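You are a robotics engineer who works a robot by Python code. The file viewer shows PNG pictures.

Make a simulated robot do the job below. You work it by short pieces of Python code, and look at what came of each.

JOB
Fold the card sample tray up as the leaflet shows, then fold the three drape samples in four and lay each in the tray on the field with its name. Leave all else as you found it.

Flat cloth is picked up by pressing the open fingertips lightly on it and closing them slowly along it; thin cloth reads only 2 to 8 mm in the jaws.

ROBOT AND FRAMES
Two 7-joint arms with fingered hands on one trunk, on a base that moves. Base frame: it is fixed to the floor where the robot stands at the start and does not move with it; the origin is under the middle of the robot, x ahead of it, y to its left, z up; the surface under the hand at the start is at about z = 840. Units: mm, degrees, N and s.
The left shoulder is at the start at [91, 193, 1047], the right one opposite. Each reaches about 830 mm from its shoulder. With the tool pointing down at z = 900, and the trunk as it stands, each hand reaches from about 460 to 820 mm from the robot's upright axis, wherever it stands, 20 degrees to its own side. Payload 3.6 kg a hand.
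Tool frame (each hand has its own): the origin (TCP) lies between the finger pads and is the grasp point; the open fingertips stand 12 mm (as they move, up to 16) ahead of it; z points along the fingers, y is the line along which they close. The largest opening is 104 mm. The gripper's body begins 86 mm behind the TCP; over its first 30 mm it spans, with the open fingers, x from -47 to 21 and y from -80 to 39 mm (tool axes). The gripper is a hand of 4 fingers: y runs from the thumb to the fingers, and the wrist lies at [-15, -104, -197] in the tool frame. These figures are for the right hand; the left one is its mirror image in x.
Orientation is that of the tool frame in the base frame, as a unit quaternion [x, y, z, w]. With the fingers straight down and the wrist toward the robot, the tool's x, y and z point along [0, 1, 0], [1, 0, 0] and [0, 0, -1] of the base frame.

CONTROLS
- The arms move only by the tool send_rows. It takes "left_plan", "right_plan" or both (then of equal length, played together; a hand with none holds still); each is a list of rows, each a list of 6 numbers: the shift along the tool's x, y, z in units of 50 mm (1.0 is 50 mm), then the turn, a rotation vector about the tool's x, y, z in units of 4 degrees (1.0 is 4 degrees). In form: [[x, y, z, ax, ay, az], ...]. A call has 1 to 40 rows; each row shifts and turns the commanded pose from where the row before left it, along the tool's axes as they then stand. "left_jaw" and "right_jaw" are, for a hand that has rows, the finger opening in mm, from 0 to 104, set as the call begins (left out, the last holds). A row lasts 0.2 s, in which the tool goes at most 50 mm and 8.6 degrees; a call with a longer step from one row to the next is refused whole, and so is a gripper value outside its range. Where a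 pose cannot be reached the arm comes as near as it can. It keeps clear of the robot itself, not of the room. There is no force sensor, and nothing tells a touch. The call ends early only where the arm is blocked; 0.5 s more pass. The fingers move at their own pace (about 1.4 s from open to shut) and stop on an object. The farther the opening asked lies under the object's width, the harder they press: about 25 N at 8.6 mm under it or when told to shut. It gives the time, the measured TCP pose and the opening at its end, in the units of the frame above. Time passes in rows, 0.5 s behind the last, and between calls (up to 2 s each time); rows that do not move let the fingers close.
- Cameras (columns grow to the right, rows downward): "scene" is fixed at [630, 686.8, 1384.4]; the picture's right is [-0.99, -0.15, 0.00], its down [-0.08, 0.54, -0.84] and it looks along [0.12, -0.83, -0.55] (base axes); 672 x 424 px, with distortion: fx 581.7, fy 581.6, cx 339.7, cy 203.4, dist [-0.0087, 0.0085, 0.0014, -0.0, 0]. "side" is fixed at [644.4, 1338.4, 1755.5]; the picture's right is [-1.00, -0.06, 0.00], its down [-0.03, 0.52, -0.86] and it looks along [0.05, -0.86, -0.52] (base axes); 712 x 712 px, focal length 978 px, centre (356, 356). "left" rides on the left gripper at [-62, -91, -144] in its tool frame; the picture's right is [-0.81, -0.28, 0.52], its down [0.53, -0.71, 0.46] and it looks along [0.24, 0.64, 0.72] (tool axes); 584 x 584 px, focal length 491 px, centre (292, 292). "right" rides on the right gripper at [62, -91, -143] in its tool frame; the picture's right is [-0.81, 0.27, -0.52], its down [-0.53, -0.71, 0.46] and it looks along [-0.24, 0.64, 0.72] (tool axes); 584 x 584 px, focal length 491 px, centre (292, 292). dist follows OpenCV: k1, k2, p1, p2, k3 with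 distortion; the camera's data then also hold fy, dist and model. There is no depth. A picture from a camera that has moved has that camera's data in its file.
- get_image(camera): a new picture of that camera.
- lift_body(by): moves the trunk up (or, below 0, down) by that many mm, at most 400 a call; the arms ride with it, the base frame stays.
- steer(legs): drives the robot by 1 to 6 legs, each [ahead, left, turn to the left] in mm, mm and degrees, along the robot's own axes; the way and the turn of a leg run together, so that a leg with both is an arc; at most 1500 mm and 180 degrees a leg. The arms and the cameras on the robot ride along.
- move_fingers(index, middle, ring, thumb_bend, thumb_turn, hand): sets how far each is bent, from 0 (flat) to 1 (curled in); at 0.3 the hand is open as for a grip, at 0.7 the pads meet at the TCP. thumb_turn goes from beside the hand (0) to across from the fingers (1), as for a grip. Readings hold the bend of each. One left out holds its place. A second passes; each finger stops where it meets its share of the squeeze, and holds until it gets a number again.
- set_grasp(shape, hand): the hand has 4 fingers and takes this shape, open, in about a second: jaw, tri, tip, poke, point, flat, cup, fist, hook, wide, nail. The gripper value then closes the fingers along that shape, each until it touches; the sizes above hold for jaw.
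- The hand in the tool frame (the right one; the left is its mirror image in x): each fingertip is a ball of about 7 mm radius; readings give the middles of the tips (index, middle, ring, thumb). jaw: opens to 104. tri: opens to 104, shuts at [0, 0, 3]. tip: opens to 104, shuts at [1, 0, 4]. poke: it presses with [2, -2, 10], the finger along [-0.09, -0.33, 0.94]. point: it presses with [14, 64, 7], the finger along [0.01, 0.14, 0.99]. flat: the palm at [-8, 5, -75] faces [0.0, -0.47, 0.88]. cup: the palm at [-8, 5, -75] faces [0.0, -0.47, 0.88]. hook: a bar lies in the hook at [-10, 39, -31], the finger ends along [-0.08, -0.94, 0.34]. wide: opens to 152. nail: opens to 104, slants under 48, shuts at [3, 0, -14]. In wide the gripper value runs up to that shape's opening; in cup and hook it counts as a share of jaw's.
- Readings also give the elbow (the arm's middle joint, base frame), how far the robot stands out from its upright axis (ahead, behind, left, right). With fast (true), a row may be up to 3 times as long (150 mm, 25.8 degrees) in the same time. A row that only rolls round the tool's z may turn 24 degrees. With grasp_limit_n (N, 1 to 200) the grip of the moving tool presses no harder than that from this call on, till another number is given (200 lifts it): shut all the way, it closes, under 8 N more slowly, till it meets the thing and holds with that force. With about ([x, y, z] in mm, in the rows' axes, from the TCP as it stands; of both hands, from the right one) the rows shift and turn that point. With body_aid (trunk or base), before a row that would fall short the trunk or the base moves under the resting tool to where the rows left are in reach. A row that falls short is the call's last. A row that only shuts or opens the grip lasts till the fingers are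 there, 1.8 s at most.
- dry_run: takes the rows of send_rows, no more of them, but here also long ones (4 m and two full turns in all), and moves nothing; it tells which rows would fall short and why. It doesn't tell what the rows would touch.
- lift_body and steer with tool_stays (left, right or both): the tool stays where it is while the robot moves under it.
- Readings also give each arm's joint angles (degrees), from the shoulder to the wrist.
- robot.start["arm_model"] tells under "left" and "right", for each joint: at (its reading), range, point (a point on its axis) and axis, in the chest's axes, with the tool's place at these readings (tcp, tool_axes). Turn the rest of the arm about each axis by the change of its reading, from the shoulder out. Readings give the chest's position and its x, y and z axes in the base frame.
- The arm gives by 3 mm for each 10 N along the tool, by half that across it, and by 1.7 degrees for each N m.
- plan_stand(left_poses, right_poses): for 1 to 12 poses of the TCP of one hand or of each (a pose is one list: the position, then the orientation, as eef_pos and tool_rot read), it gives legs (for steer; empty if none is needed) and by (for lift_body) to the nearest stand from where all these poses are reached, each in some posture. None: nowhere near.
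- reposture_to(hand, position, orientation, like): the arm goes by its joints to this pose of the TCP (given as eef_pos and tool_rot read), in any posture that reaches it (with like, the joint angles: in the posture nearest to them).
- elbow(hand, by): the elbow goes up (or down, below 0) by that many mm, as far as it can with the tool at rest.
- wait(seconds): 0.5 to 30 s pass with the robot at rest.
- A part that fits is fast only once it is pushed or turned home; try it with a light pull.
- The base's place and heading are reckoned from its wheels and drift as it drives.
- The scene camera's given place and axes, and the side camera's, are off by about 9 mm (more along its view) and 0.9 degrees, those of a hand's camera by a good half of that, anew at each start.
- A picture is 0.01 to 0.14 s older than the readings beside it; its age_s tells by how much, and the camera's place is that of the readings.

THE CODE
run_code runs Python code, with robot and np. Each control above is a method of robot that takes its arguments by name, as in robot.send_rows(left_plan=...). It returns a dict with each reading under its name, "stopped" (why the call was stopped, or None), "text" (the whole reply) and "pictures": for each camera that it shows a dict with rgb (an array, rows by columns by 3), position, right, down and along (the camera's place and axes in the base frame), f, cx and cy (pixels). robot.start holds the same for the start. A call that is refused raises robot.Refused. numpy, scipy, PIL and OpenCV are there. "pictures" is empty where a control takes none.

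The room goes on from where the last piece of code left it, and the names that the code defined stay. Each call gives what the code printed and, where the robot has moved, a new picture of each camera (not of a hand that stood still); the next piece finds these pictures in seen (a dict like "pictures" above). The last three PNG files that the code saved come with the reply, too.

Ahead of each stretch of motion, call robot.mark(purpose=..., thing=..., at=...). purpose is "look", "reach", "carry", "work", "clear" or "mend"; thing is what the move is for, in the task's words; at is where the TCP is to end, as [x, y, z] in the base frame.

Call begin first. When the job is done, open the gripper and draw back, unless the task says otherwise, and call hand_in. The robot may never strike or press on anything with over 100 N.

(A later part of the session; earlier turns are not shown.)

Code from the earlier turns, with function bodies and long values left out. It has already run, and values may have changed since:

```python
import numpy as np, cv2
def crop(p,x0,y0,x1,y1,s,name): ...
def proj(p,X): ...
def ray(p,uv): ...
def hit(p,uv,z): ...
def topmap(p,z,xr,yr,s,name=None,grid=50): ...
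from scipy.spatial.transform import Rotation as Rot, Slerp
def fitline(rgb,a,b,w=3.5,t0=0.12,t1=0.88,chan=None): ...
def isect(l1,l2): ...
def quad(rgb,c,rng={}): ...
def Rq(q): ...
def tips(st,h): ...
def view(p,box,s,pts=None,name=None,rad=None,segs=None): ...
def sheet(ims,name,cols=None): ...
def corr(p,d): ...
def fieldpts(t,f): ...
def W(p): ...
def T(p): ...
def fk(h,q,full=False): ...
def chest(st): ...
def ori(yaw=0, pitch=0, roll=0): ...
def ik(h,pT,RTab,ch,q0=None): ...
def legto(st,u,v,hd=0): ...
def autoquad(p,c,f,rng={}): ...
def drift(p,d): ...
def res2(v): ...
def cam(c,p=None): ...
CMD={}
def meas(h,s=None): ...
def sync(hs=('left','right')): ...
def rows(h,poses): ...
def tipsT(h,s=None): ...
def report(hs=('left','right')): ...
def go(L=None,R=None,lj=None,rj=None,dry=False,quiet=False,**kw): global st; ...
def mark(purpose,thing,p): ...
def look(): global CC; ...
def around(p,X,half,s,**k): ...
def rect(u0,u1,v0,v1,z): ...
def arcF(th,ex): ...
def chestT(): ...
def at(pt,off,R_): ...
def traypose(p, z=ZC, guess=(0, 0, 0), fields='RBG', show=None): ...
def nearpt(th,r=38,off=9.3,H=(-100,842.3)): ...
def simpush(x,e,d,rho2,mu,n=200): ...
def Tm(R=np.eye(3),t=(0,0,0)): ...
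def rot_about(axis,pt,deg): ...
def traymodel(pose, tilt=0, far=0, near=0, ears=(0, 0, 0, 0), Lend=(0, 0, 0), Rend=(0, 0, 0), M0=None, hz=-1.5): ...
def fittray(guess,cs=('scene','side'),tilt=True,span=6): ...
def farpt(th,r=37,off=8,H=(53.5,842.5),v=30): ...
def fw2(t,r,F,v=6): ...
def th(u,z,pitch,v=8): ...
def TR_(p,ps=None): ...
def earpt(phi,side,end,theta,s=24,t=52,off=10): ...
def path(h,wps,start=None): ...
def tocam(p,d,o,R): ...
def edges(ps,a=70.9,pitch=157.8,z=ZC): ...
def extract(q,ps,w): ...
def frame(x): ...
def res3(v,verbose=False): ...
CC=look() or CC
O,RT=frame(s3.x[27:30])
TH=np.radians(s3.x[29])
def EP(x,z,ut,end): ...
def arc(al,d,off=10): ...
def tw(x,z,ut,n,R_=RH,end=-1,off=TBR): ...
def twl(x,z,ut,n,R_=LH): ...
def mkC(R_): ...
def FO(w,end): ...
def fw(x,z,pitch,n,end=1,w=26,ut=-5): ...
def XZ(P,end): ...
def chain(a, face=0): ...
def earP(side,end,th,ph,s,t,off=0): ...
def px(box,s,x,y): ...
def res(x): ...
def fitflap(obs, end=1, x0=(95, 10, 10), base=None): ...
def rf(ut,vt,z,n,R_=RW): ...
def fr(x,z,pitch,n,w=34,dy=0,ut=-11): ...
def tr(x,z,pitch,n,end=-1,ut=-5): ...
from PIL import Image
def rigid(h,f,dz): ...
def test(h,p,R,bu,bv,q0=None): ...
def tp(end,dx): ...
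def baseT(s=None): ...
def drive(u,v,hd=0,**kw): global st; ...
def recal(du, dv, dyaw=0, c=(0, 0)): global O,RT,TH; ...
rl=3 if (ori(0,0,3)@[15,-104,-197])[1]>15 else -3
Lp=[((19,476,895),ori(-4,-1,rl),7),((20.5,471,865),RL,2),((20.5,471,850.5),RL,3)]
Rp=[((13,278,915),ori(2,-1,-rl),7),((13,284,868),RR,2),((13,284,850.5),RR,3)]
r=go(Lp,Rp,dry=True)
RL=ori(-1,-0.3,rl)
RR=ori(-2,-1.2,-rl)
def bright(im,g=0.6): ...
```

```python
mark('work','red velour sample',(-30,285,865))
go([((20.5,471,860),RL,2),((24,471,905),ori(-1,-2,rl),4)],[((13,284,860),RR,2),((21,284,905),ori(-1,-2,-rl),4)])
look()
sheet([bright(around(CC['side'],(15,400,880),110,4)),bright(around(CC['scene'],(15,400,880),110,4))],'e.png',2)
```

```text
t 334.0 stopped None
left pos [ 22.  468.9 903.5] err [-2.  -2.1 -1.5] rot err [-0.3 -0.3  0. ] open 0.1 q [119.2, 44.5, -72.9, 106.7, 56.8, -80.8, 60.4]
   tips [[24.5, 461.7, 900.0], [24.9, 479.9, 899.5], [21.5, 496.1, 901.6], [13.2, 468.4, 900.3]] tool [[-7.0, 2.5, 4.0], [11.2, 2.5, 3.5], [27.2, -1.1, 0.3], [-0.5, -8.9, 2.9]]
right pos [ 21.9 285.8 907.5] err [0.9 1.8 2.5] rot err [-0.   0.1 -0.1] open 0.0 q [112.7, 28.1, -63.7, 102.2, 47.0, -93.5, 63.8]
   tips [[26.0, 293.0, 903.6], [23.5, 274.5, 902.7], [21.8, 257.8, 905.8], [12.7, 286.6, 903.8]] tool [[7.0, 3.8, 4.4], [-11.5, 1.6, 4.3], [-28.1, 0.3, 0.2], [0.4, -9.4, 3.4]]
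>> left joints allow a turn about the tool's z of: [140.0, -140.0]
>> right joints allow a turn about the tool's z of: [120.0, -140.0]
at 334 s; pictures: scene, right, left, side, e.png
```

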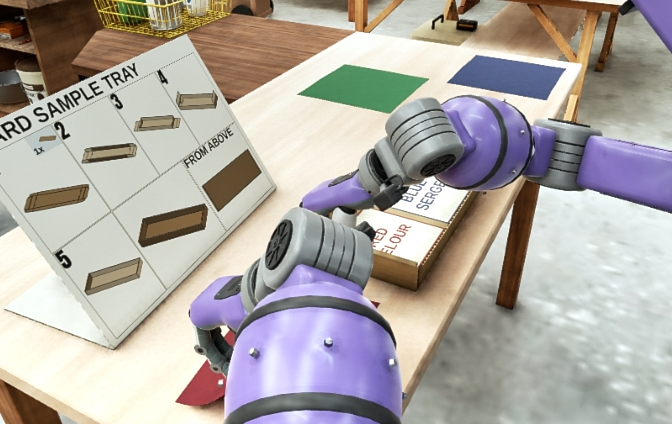

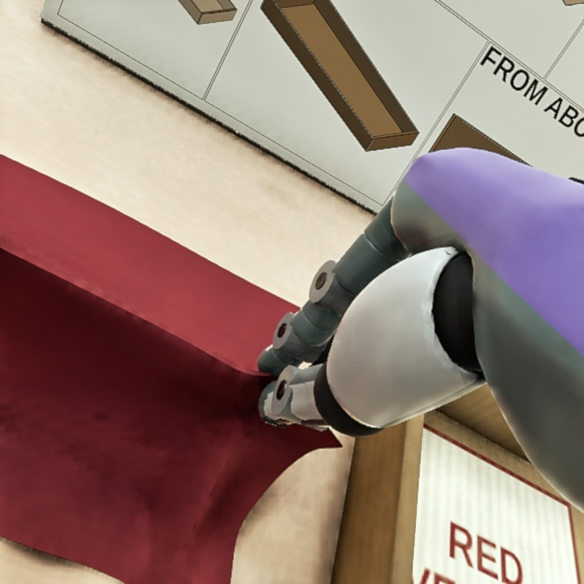

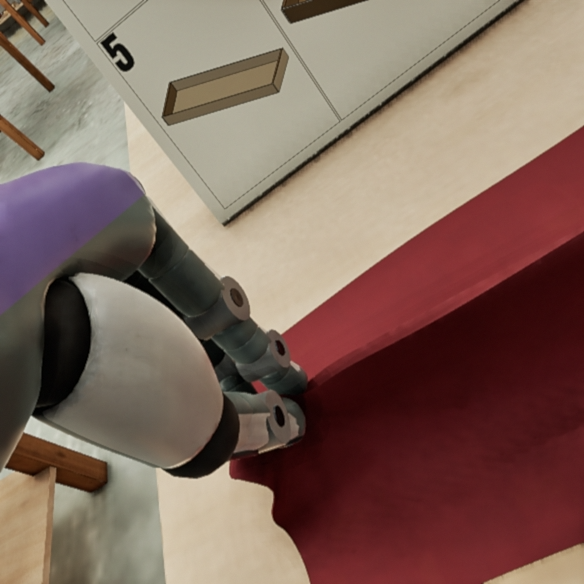

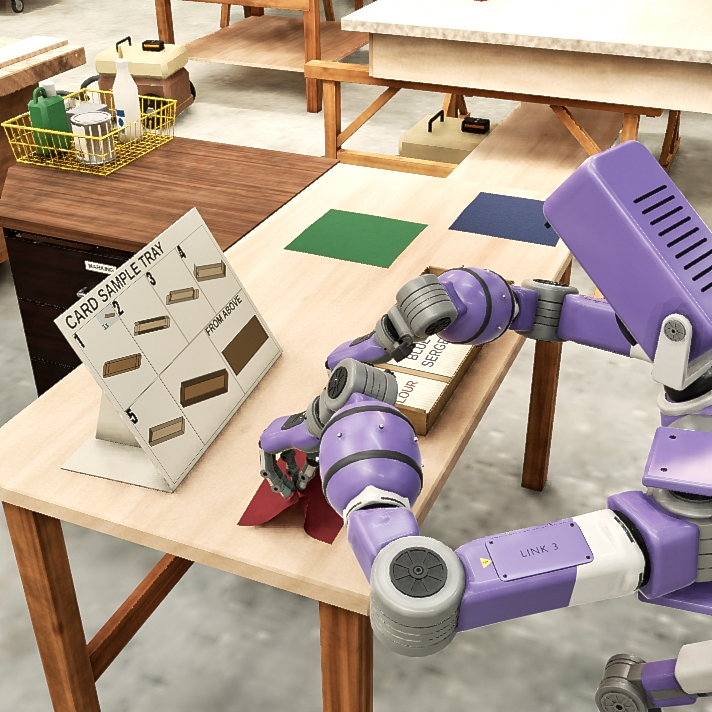

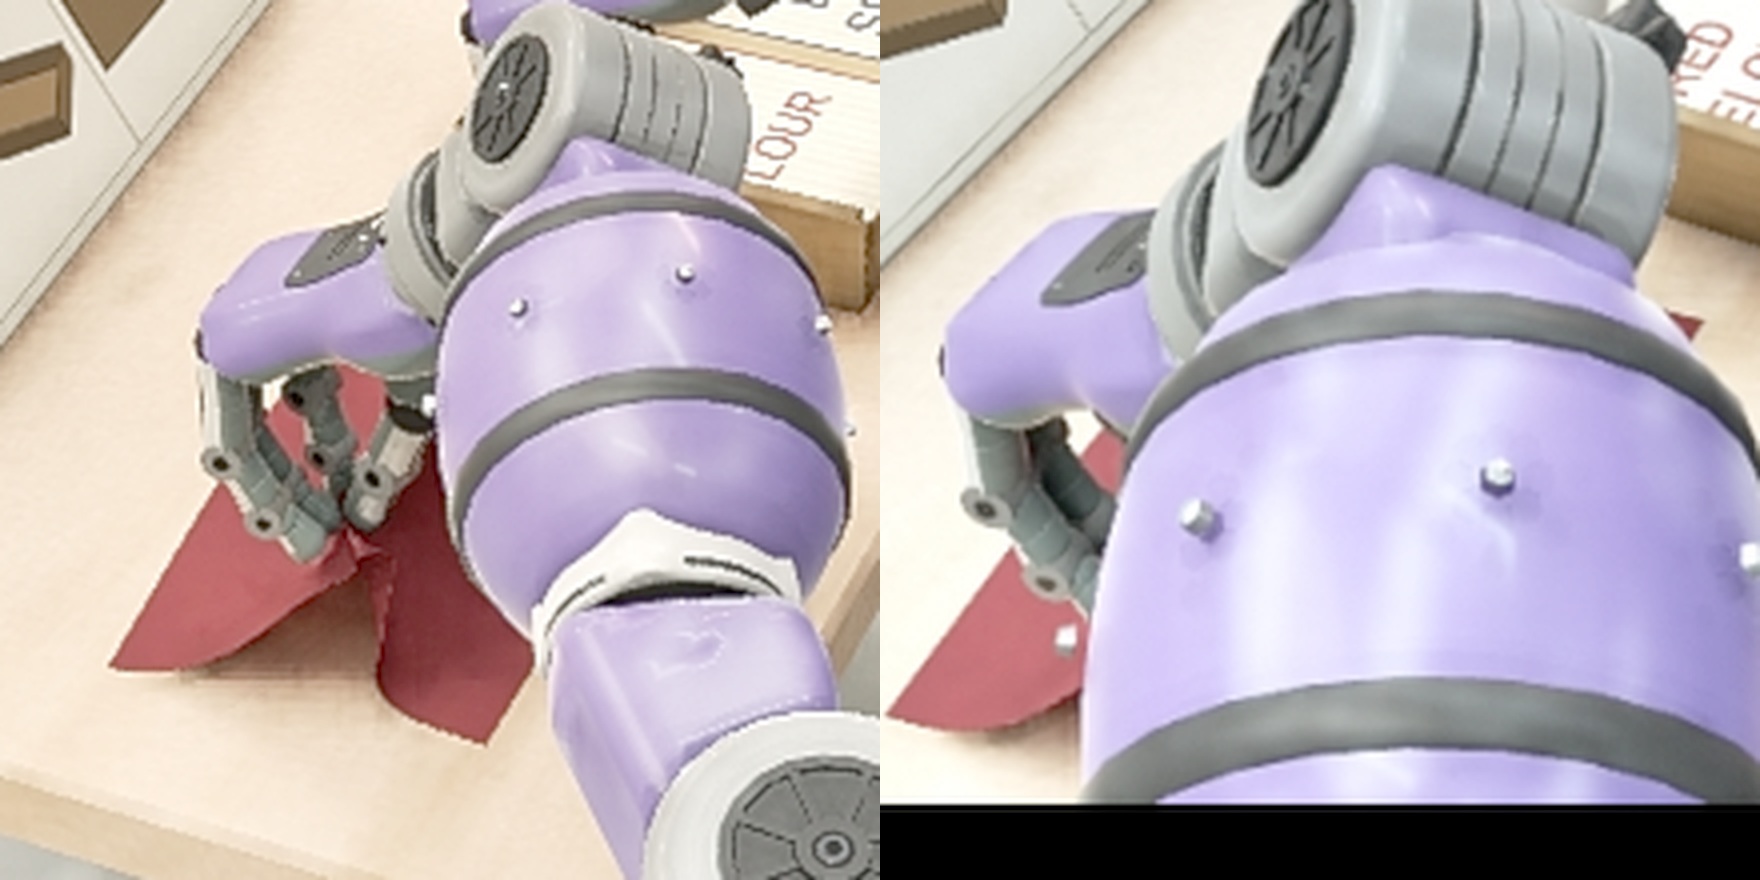

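```python
go([((33,471,950),ori(-1,-4,rl),3),((66,471,980),ori(0,-6,rl),4)],[((30,284,948),ori(-1,-4,-rl),3),((64,284,977),ori(0,-6,-rl),4)])
look()
sheet([bright(around(CC['side'],(60,400,910),110,4)),bright(around(CC['scene'],(60,400,910),110,4))],'e.png',2)
```

```text
t 336.0 stopped None
left pos [ 65.5 467.5 978.1] err [-0.5 -3.5 -1.9] rot err [-0.2 -0.6 -0.1] open 0.1 q [126.9, 39.1, -70.9, 95.3, 59.1, -82.0, 54.2]
   tips [[68.3, 460.2, 974.8], [68.4, 478.4, 974.3], [64.6, 494.6, 976.2], [56.9, 466.8, 974.2]] tool [[-7.0, 2.5, 4.0], [11.2, 2.5, 3.5], [27.2, -1.1, 0.3], [-0.5, -8.9, 2.9]]
right pos [ 63.2 284.  979.6] err [-0.8 -0.   2.6] rot err [-0.  -0.3 -0.2] open 0.0 q [120.6, 24.5, -61.6, 91.7, 48.7, -91.8, 56.3]
   tips [[67.4, 291.2, 976.0], [65.3, 272.7, 974.9], [63.6, 255.9, 978.0], [54.2, 284.6, 975.2]] tool [[7.0, 3.8, 4.4], [-11.5, 1.6, 4.3], [-28.1, 0.3, 0.2], [0.4, -9.4, 3.4]]
>> left joints allow a turn about the tool's z of: [110.0, -110.0]
>> right joints allow a turn about the tool's z of: [100.0, -110.0]
at 337 s; pictures: scene, right, left, side, e.png
```

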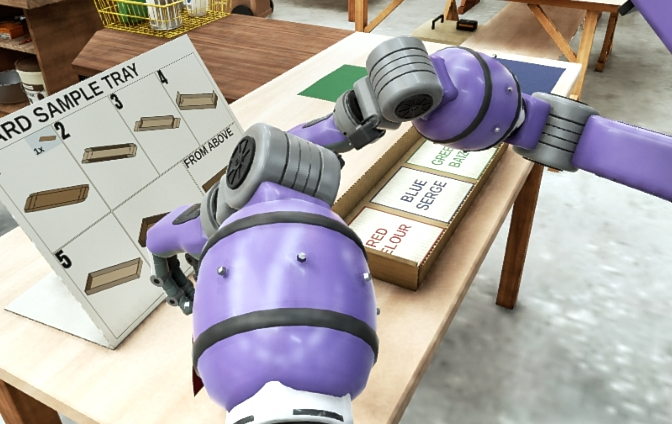

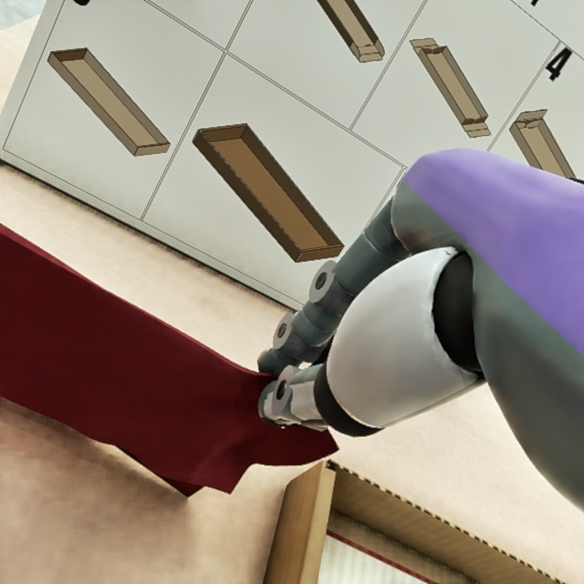

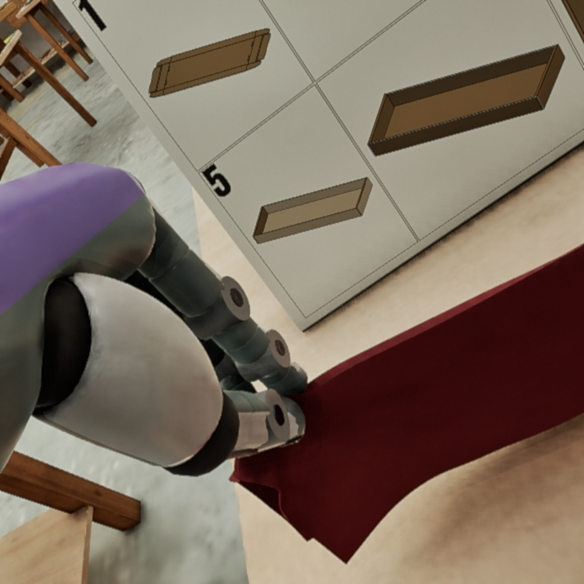

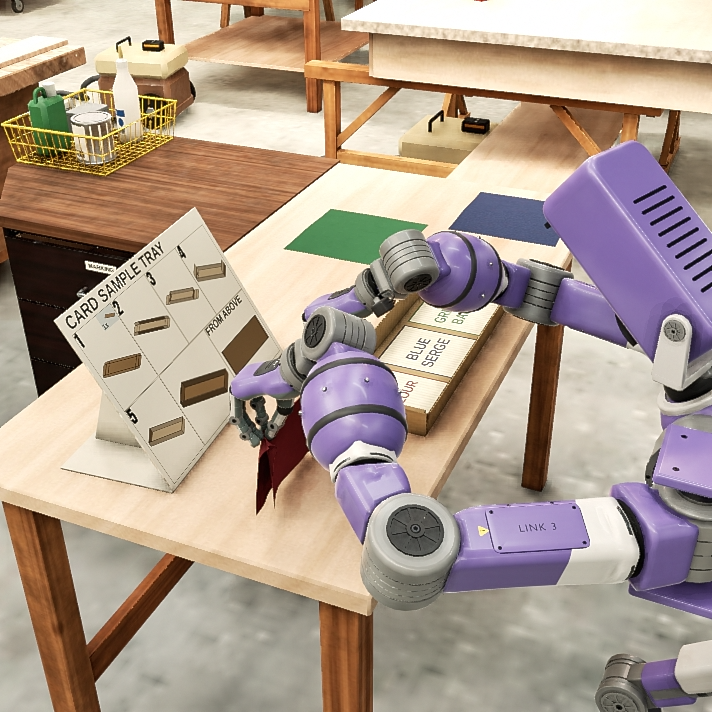

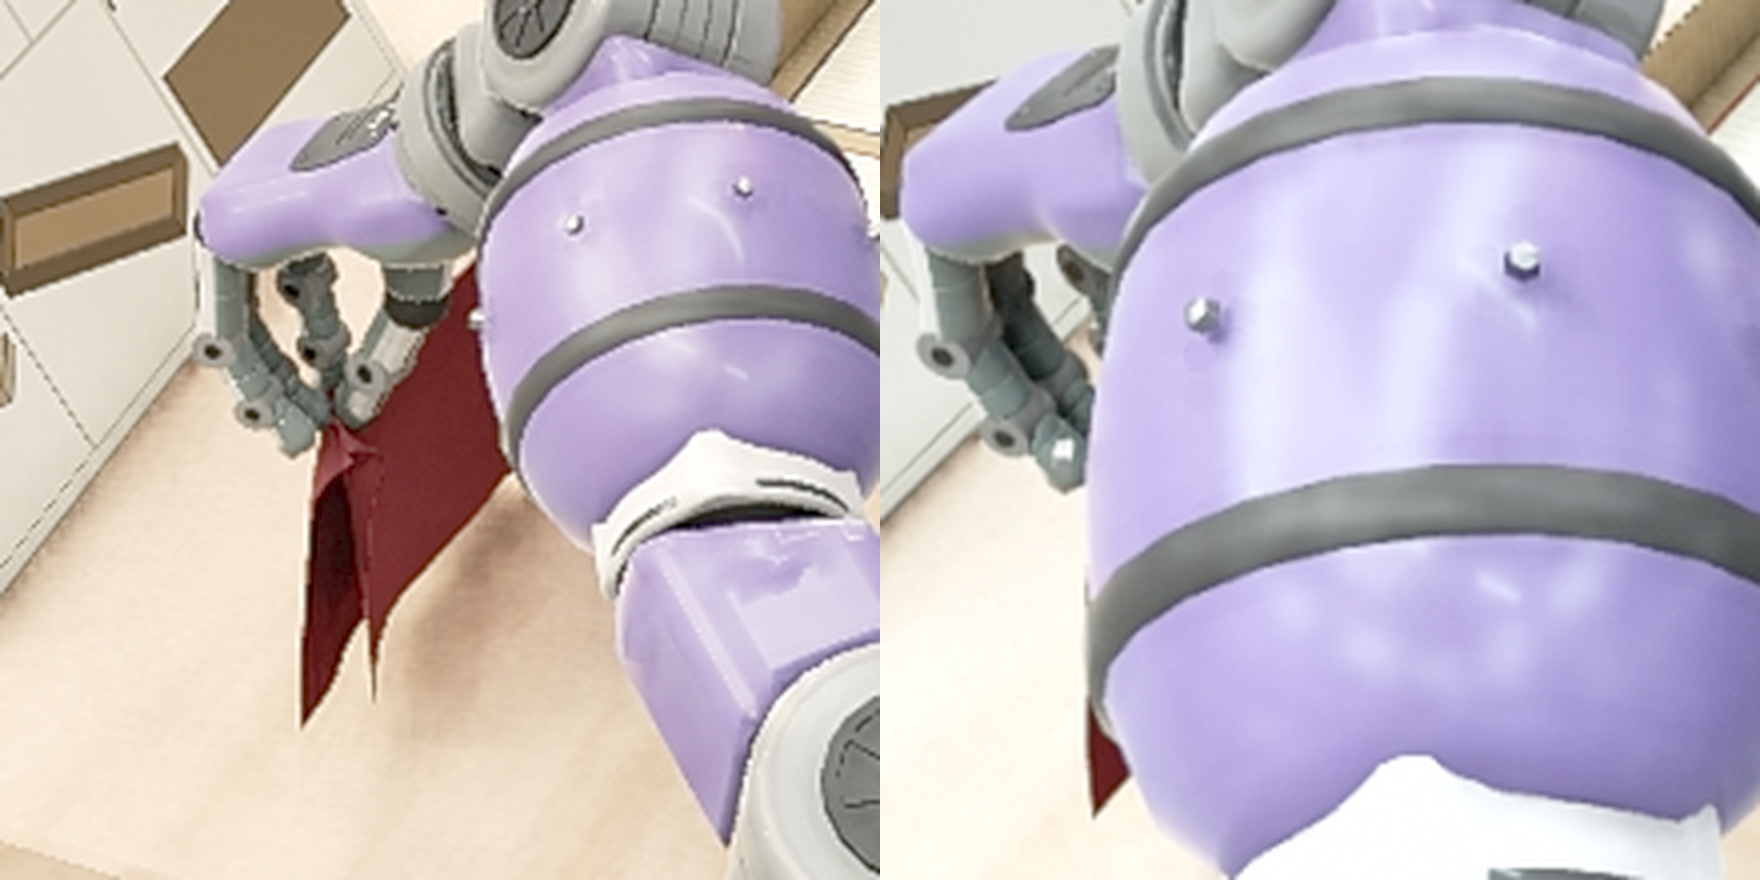

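```python
def tri(obs):
    A=np.zeros((3,3)); b=np.zeros(3)
    for c,uv in obs:
        p=CC[c] if isinstance(c,str) else c; d=ray(p,np.array(uv,float)); d=d/np.linalg.norm(d); Pm=np.eye(3)-np.outer(d,d); A+=Pm; b+=Pm@p['position']
    X=np.linalg.solve(A,b); 
    return X.round(1),[round(float(np.linalg.norm(proj(CC[c] if isinstance(c,str) else c,X[None])[0]-uv)),1) for c,uv in obs]
def apx(c,X,half,s,xy):
    u=proj(CC[c],np.array([X],float))[0]; return np.array([int(u[0]-half)+xy[0]/s-0.5,int(u[1]-half)+xy[1]/s-0.5])
c0=(60,400,910)
print(tri([('side',apx('side',c0,110,4,(301,728))),('left',(309,541)),('scene',apx('scene',c0,110,4,(1094-880,818)))]))
print(tri([('side',apx('side',c0,110,4,(375,700))),('left',(347,563))]))
for uv in[(188,497),(231,493),(339,450)]:
    print([hit(CC['right'],np.array(uv,float),z).round(0).tolist() for z in(840,850,860,870,960)])
```

```text
(array([ 58.2, 515. , 868.7]), [0.7, 2.1, 0.4])
(array([ 39.4, 496.7, 873. ]), [0.4, 1.4])
[[63.0, 275.0, 840.0], [59.0, 277.0, 850.0], [55.0, 279.0, 860.0], [52.0, 282.0, 870.0], [16.0, 303.0, 960.0]]
[[76.0, 251.0, 840.0], [71.0, 255.0, 850.0], [67.0, 258.0, 860.0], [63.0, 261.0, 870.0], [23.0, 290.0, 960.0]]
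[[136.0, 186.0, 840.0], [130.0, 191.0, 850.0], [123.0, 197.0, 860.0], [116.0, 202.0, 870.0], [57.0, 253.0, 960.0]]
at 337 s; pictures: none, as the robot has not moved
```

```python
prof=[(46,955,-8,2),(14,925,-11,3),(-19,894,-15,3),(-46,865,-18,4)]
Lp=[((u+1,472,z+1.5),ori(0,p,rl),n) for u,z,p,n in prof]
Rp=[((u,283,z-2),ori(0,p,-rl),n) for u,z,p,n in prof]
r=go(Lp,Rp,dry=True)
if 'every row' in r['text']:
    go(Lp,Rp)
    look()
    sheet([topmap(CC[c],844,(-150,200),(200,560),2.4,grid=50) for c in('left','right')],'g.png')
```

```text
left rows 12 max step [16.5  1.3]
right rows 12 max step [16.4  1.3]
every row is in reach
left fingertips at the last pose, as now bent (base frame): [[742.0, 297.0, 862.0], [748.0, 314.0, 862.0], [750.0, 330.0, 863.0], [734.0, 307.0, 859.0]]
right fingertips at the last pose, as now bent (base frame): [[684.0, 137.0, 861.0], [677.0, 121.0, 859.0], [669.0, 105.0, 862.0], [671.0, 134.0, 857.0]]
t 339.4 stopped None
left pos [-47.1 469.3 865.5] err [-2.1 -2.7 -1. ] rot err [-0.1 -0.6 -0.1] open 0.1 q [109.3, 55.1, -78.2, 134.5, 28.5, -81.1, 80.6]
   tips [[-43.6, 462.1, 862.9], [-43.4, 480.3, 862.4], [-47.6, 496.4, 863.5], [-54.6, 468.6, 859.9]] tool [[-7.0, 2.5, 4.0], [11.2, 2.5, 3.5], [27.2, -1.1, 0.3], [-0.5, -8.9, 2.9]]
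right pos [-48.3 284.4 865.7] err [-2.3  1.4  2.7] rot err [ 0.1  0.1 -0.3] open 0.0 q [102.4, 36.5, -71.3, 129.8, 23.1, -95.1, 78.9]
   tips [[-43.4, 291.6, 863.0], [-45.3, 273.1, 861.5], [-47.6, 256.4, 864.2], [-56.2, 285.0, 859.6]] tool [[7.0, 3.8, 4.4], [-11.5, 1.6, 4.3], [-28.1, 0.3, 0.2], [0.4, -9.4, 3.4]]
>> left joints allow a turn about the tool's z of: [240.0, -90.0]
>> right joints allow a turn about the tool's z of: [80.0, -250.0]
at 339 s; pictures: scene, right, left, side, g.png
```

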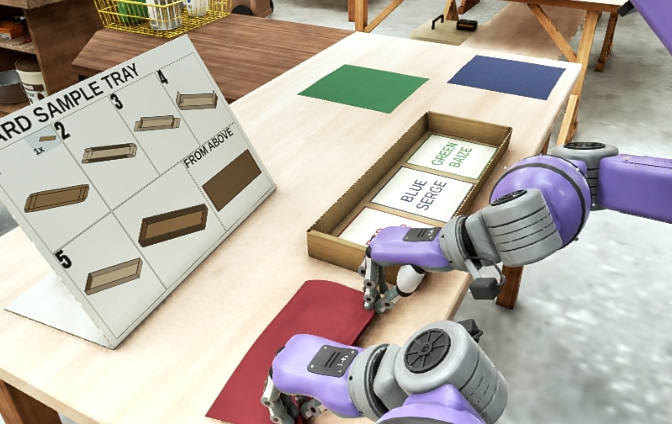

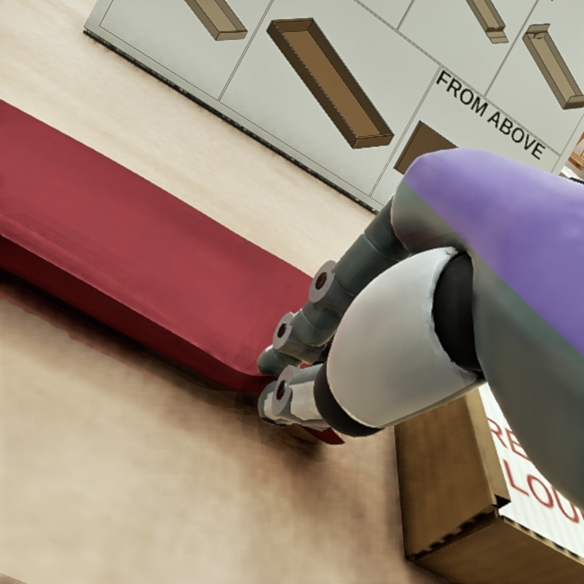

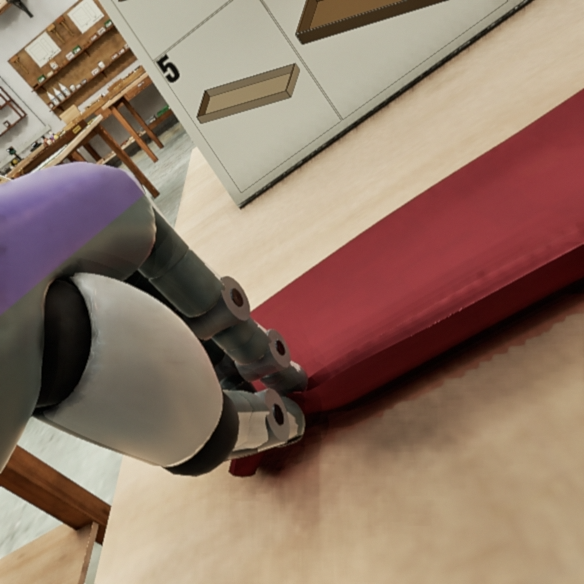

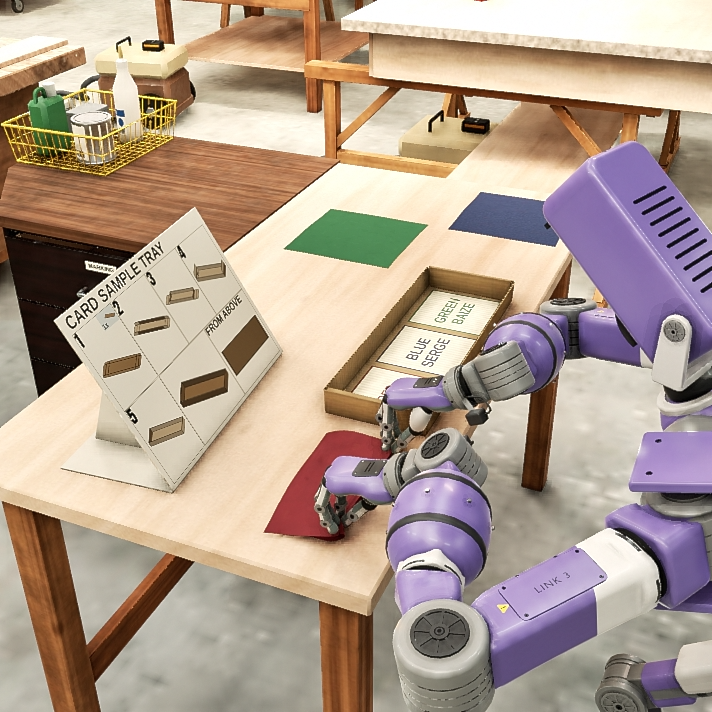

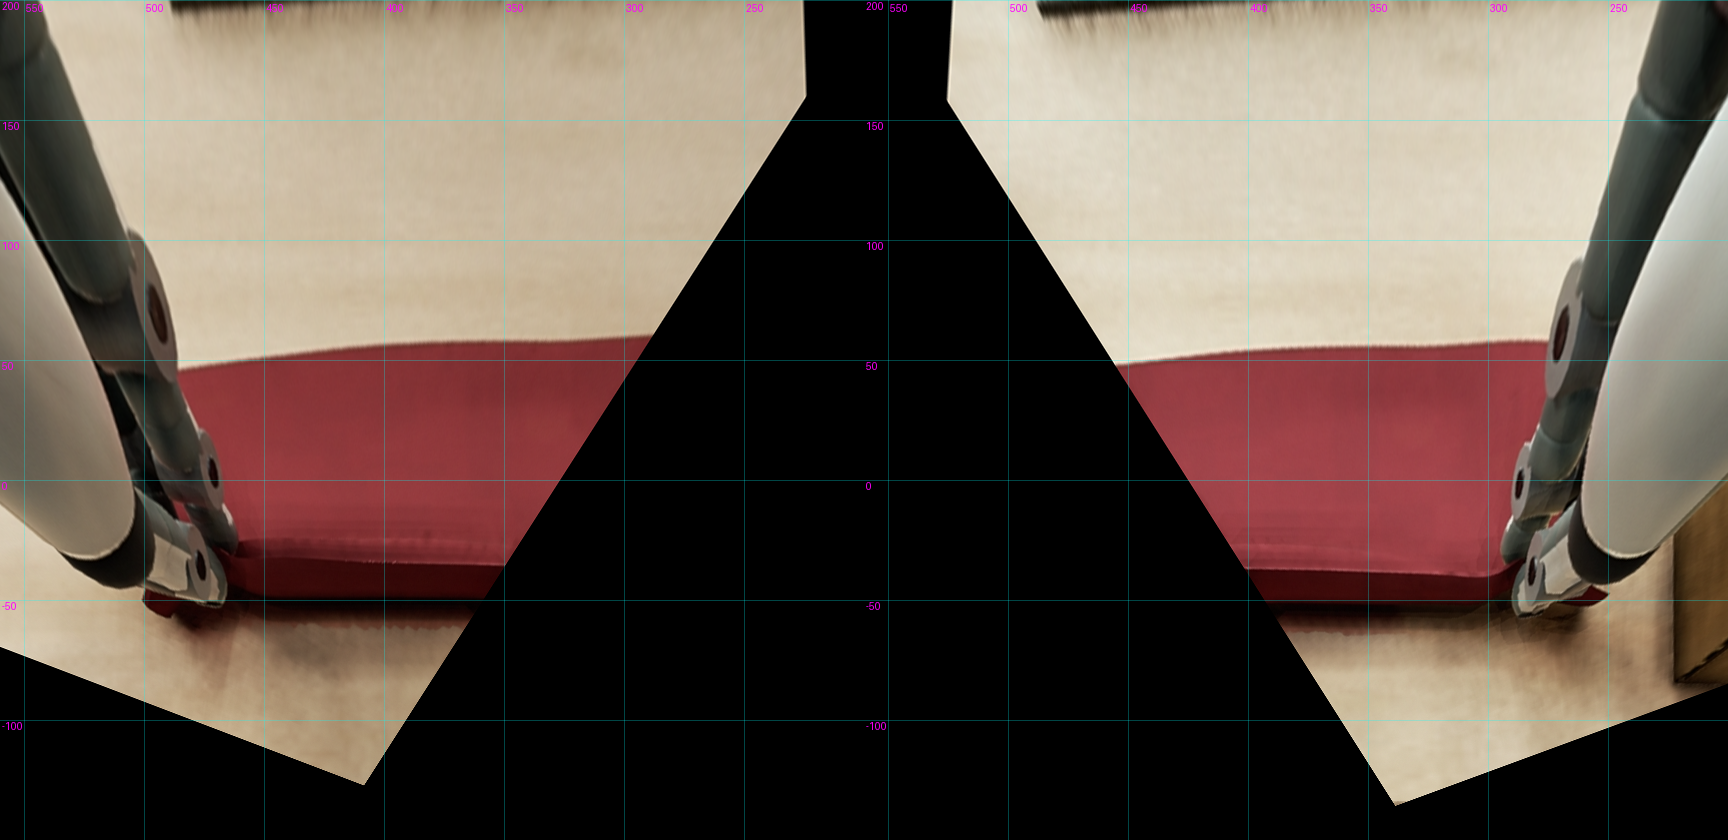

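```python
Lp=[((-49,472,867),None,3),((-52,476,905),ori(-6,-14,rl),3),((-15,585,930),ori(-60,-12),11)]
Rp=[((-50,283,864),None,3),((-52,285,905),ori(6,-14,-rl),3),((0,372,905),ori(88,0),11)]
r=go(Lp,Rp,dry=True)
if 'every row' in r['text']:
    mark('clear','red velour sample',(0,372,905))
    go(Lp,Rp,lj=56,rj=56)
    look()
    sheet([topmap(CC[c],844,(-110,120),(210,540),2.7,grid=50) for c in('left','right','scene','side')],'g.png',2)
```

```text
left rows 17 max step [17.3  4.9]
right rows 17 max step [19.6  7.5]
every row is in reach
left fingertips at the last pose, as now bent (base frame): [[801.0, 396.0, 925.0], [819.0, 401.0, 926.0], [834.0, 407.0, 928.0], [806.0, 409.0, 923.0]]
right fingertips at the last pose, as now bent (base frame): [[746.0, 205.0, 902.0], [762.0, 197.0, 901.0], [777.0, 189.0, 906.0], [748.0, 192.0, 902.0]]
t 343.3 stopped None
left pos [-15.4 582.1 927.8] err [-0.4 -2.9 -2.2] rot err [-0.2 -0.6 -0.1] open 55.4 q [115.7, 66.6, -67.8, 92.4, 115.8, -63.0, -39.2]
   tips [[-3.9, 549.2, 931.1], [11.6, 557.7, 931.5], [25.4, 565.5, 935.4], [-32.4, 612.2, 917.2]] tool [[-6.4, 34.2, 4.2], [11.3, 34.6, 3.9], [27.2, 35.5, 0.3], [0.2, -36.0, 2.9]]
right pos [-4.000e-01  3.740e+02  9.054e+02] err [-0.4  2.   0.4] rot err [0.2 0.  0.2] open 55.6 q [117.1, 16.9, -64.1, 71.3, 96.6, -79.4, -36.8]
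   tips [[-5.2, 409.7, 901.3], [11.2, 409.0, 902.0], [27.8, 407.7, 904.5], [-1.4, 337.6, 902.8]] tool [[5.8, 35.5, 4.2], [-10.6, 35.3, 3.5], [-27.2, 34.5, 1.0], [-0.2, -36.5, 2.5]]
>> left joints allow a turn about the tool's z of: [130.0, -220.0]
>> right joints allow a turn about the tool's z of: [180.0, -40.0]
at 343 s; pictures: scene, right, left, side, g.png
```

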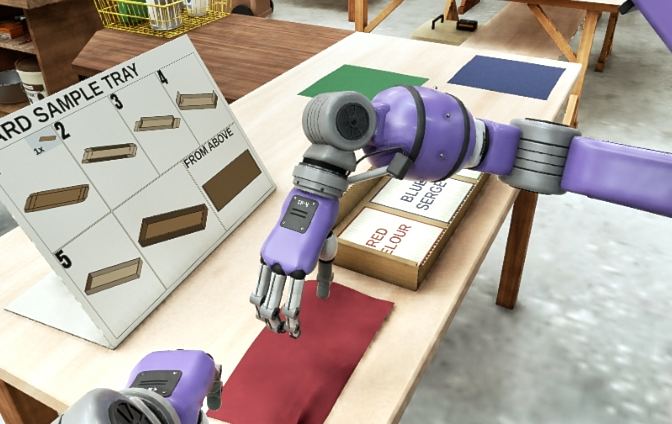

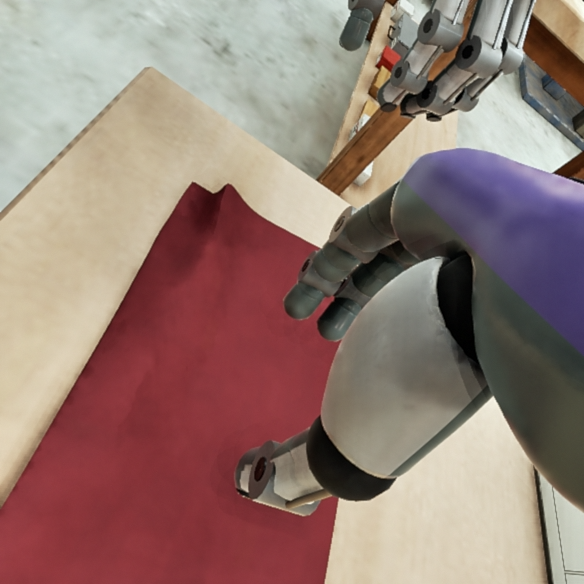

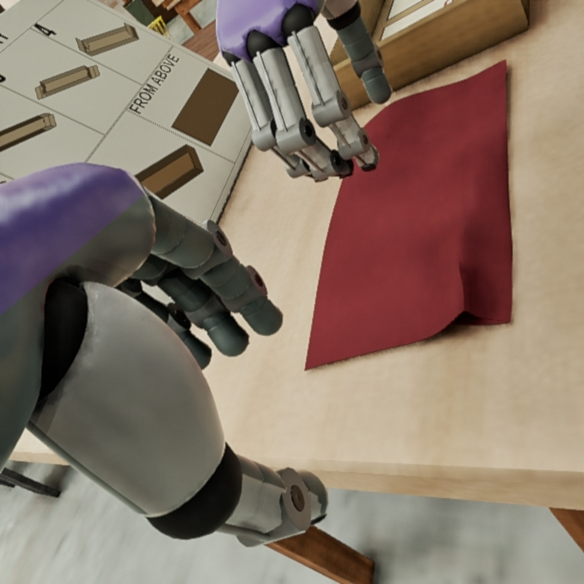

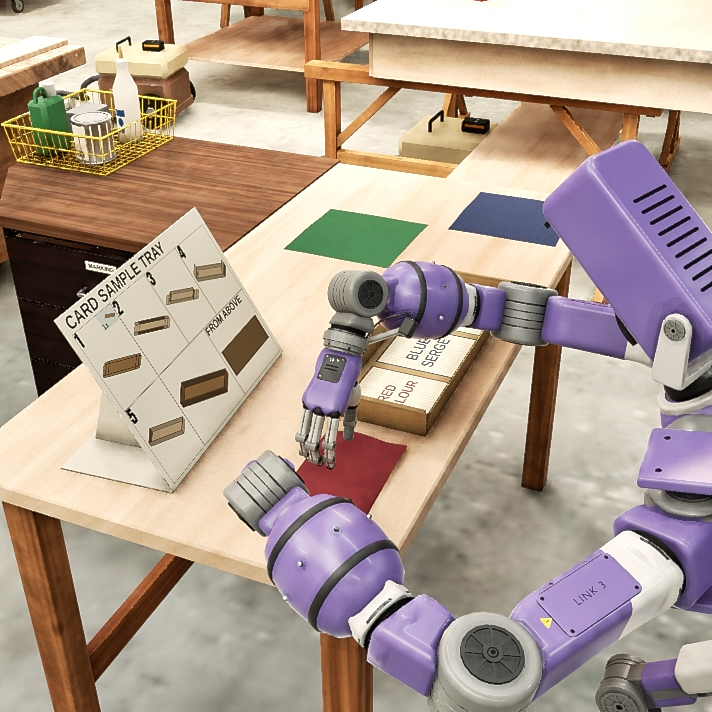

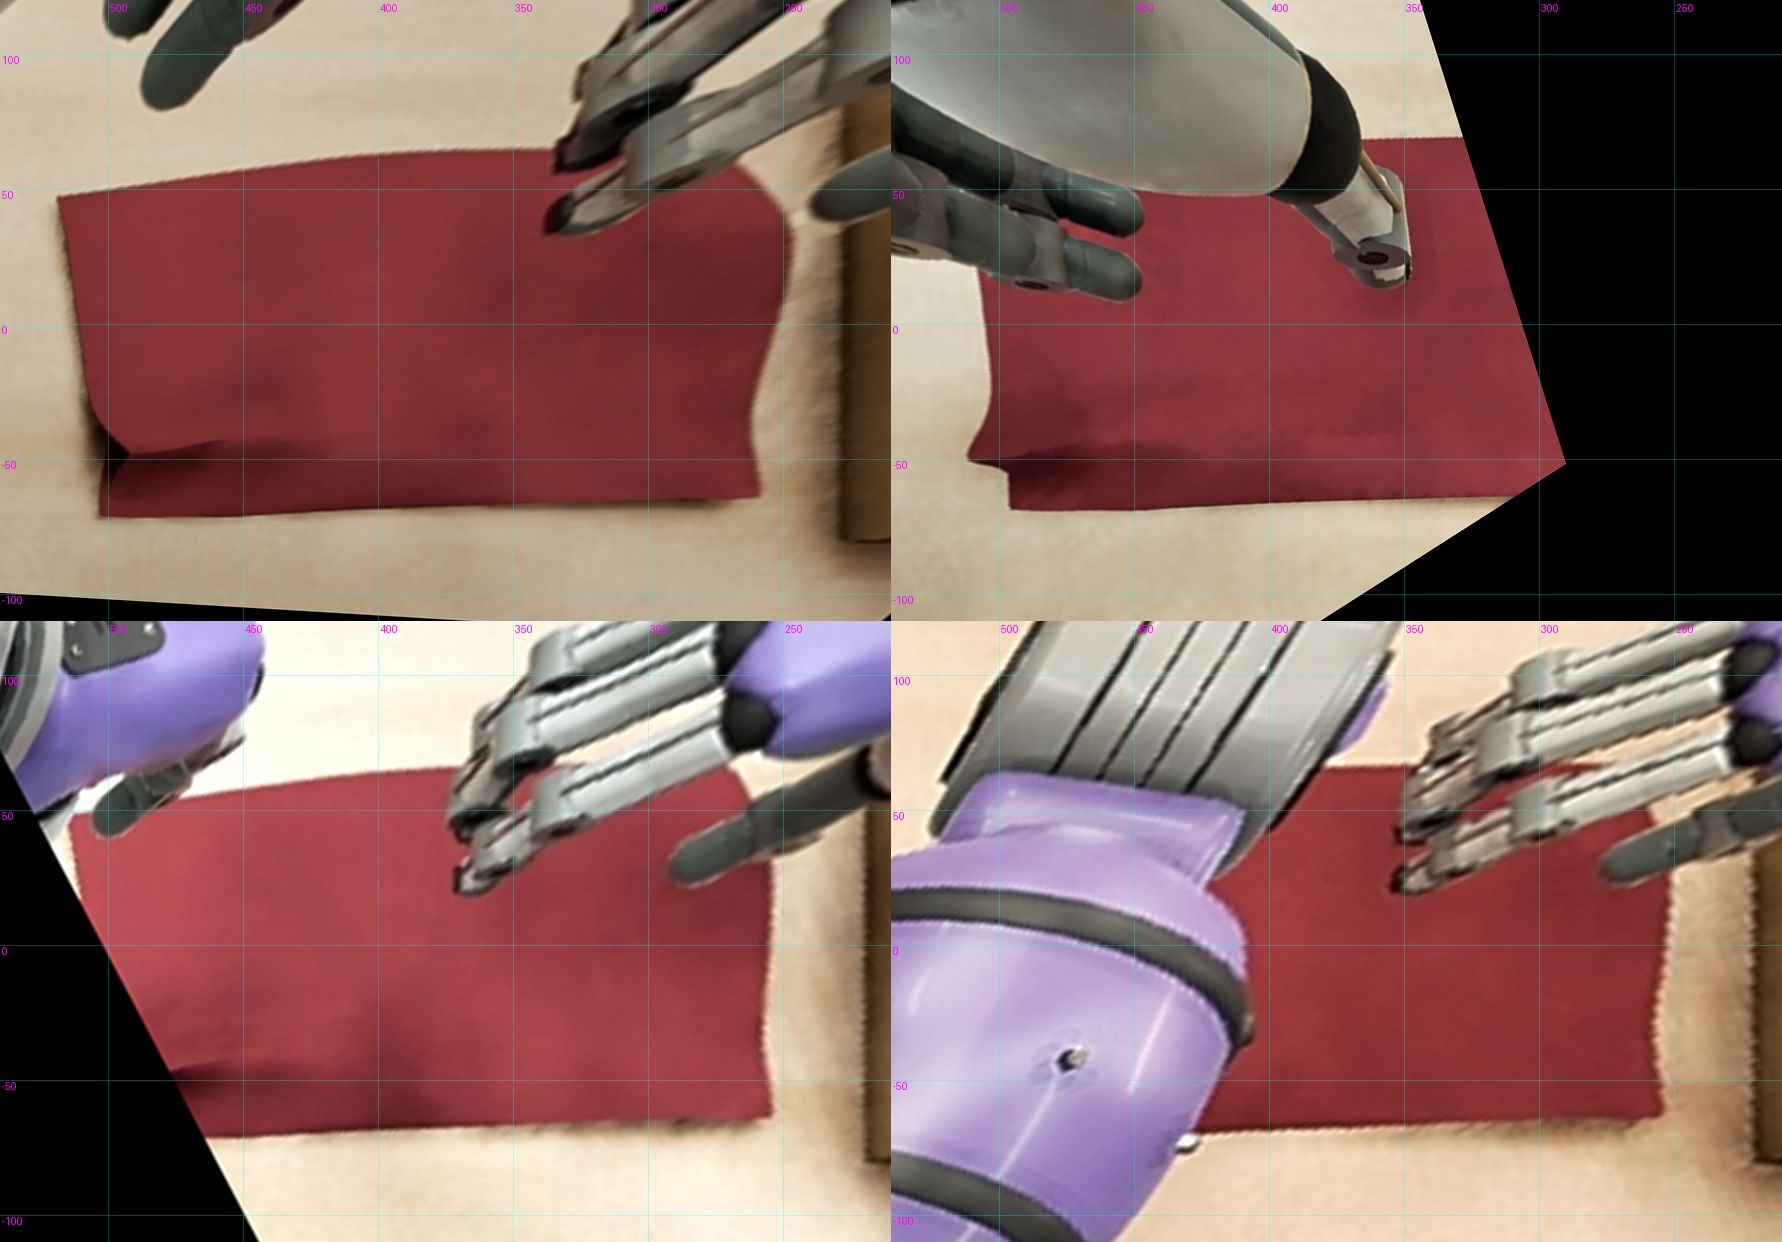

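```python
c1=(40,265,843)
sheet([bright(around(CC['left'],c1,60,5)),bright(around(CC['scene'],c1,40,7.5)),bright(around(CC['side'],c1,40,7.5)),bright(view(CC['left'],(290,270,410,390),5)),bright(view(CC['left'],(400,250,520,370),5)),bright(view(CC['right'],(160,150,280,270),5))],'e.png',3)
```

```text
at 343 s; pictures: e.png
```

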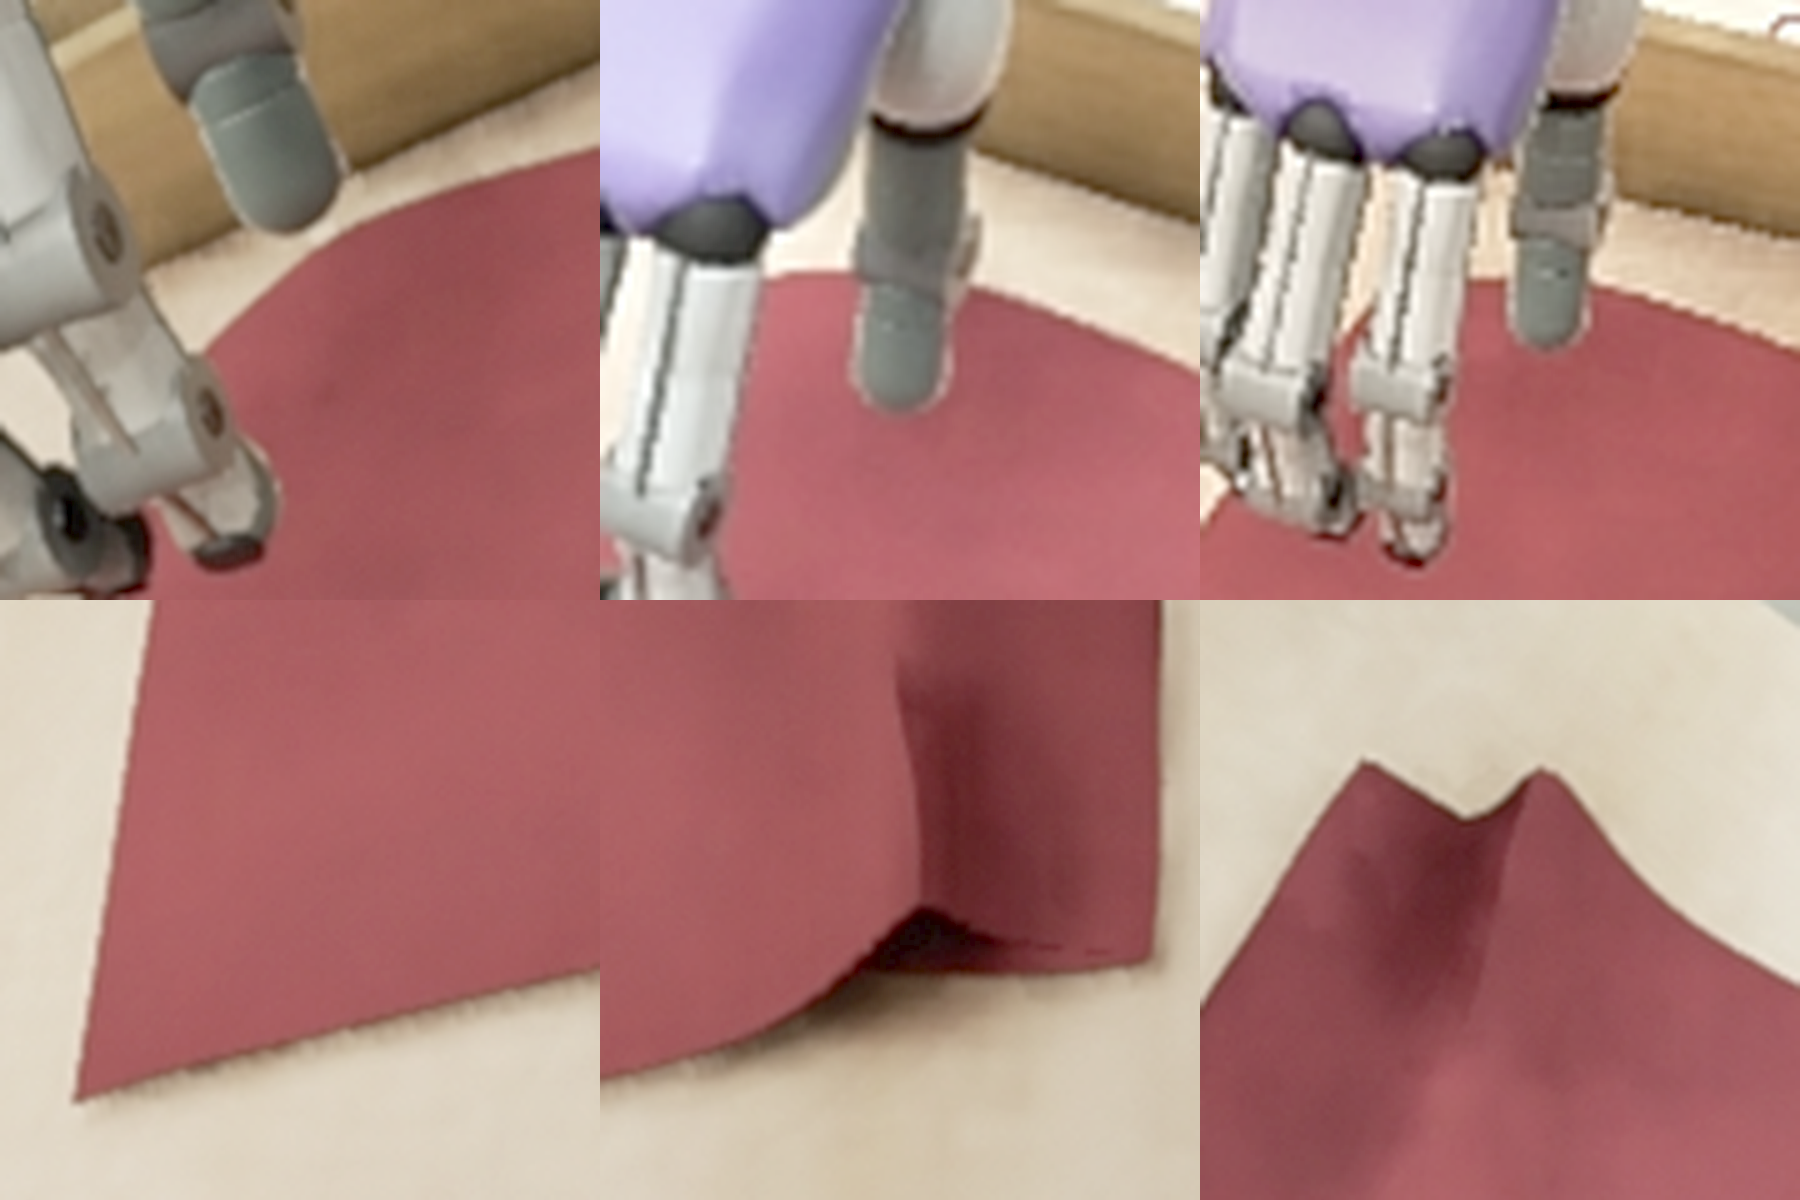

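```python
for a,b in[((509.5,321.5),(192.5,182)),((480,317.5),(213,193.5)),((464,311),(228,183.5))]:
    print(tri([('left',a),('right',b)]))
print(tri([('left',(305,370)),('scene',(206,417))]))
print(tri([('left',(506.5,61)),('scene',(394,302.5)),('side',(407,445.5))]))
sheet([bright(topmap(CC['left'],843,(-90,80),(420,530),5,grid=10),0.5),bright(topmap(CC['scene'],843,(-90,80),(230,340),5,grid=10),0.5),bright(topmap(CC['left'],843,(-90,80),(230,340),5,grid=10),0.5)],'e.png')
```

```text
(array([-68.8, 499.8, 839.7]), [1.3, 1.0])
(array([-55.5, 497.4, 843. ]), [1.6, 1.3])
(array([-51.5, 500.2, 853.6]), [1.9, 1.5])
(array([ 42.1, 520.5, 848.8]), [2.7, 1.6])
(array([-60.9, 245.8, 836.2]), [1.6, 0.5, 0.6])
at 343 s; pictures: e.png
```

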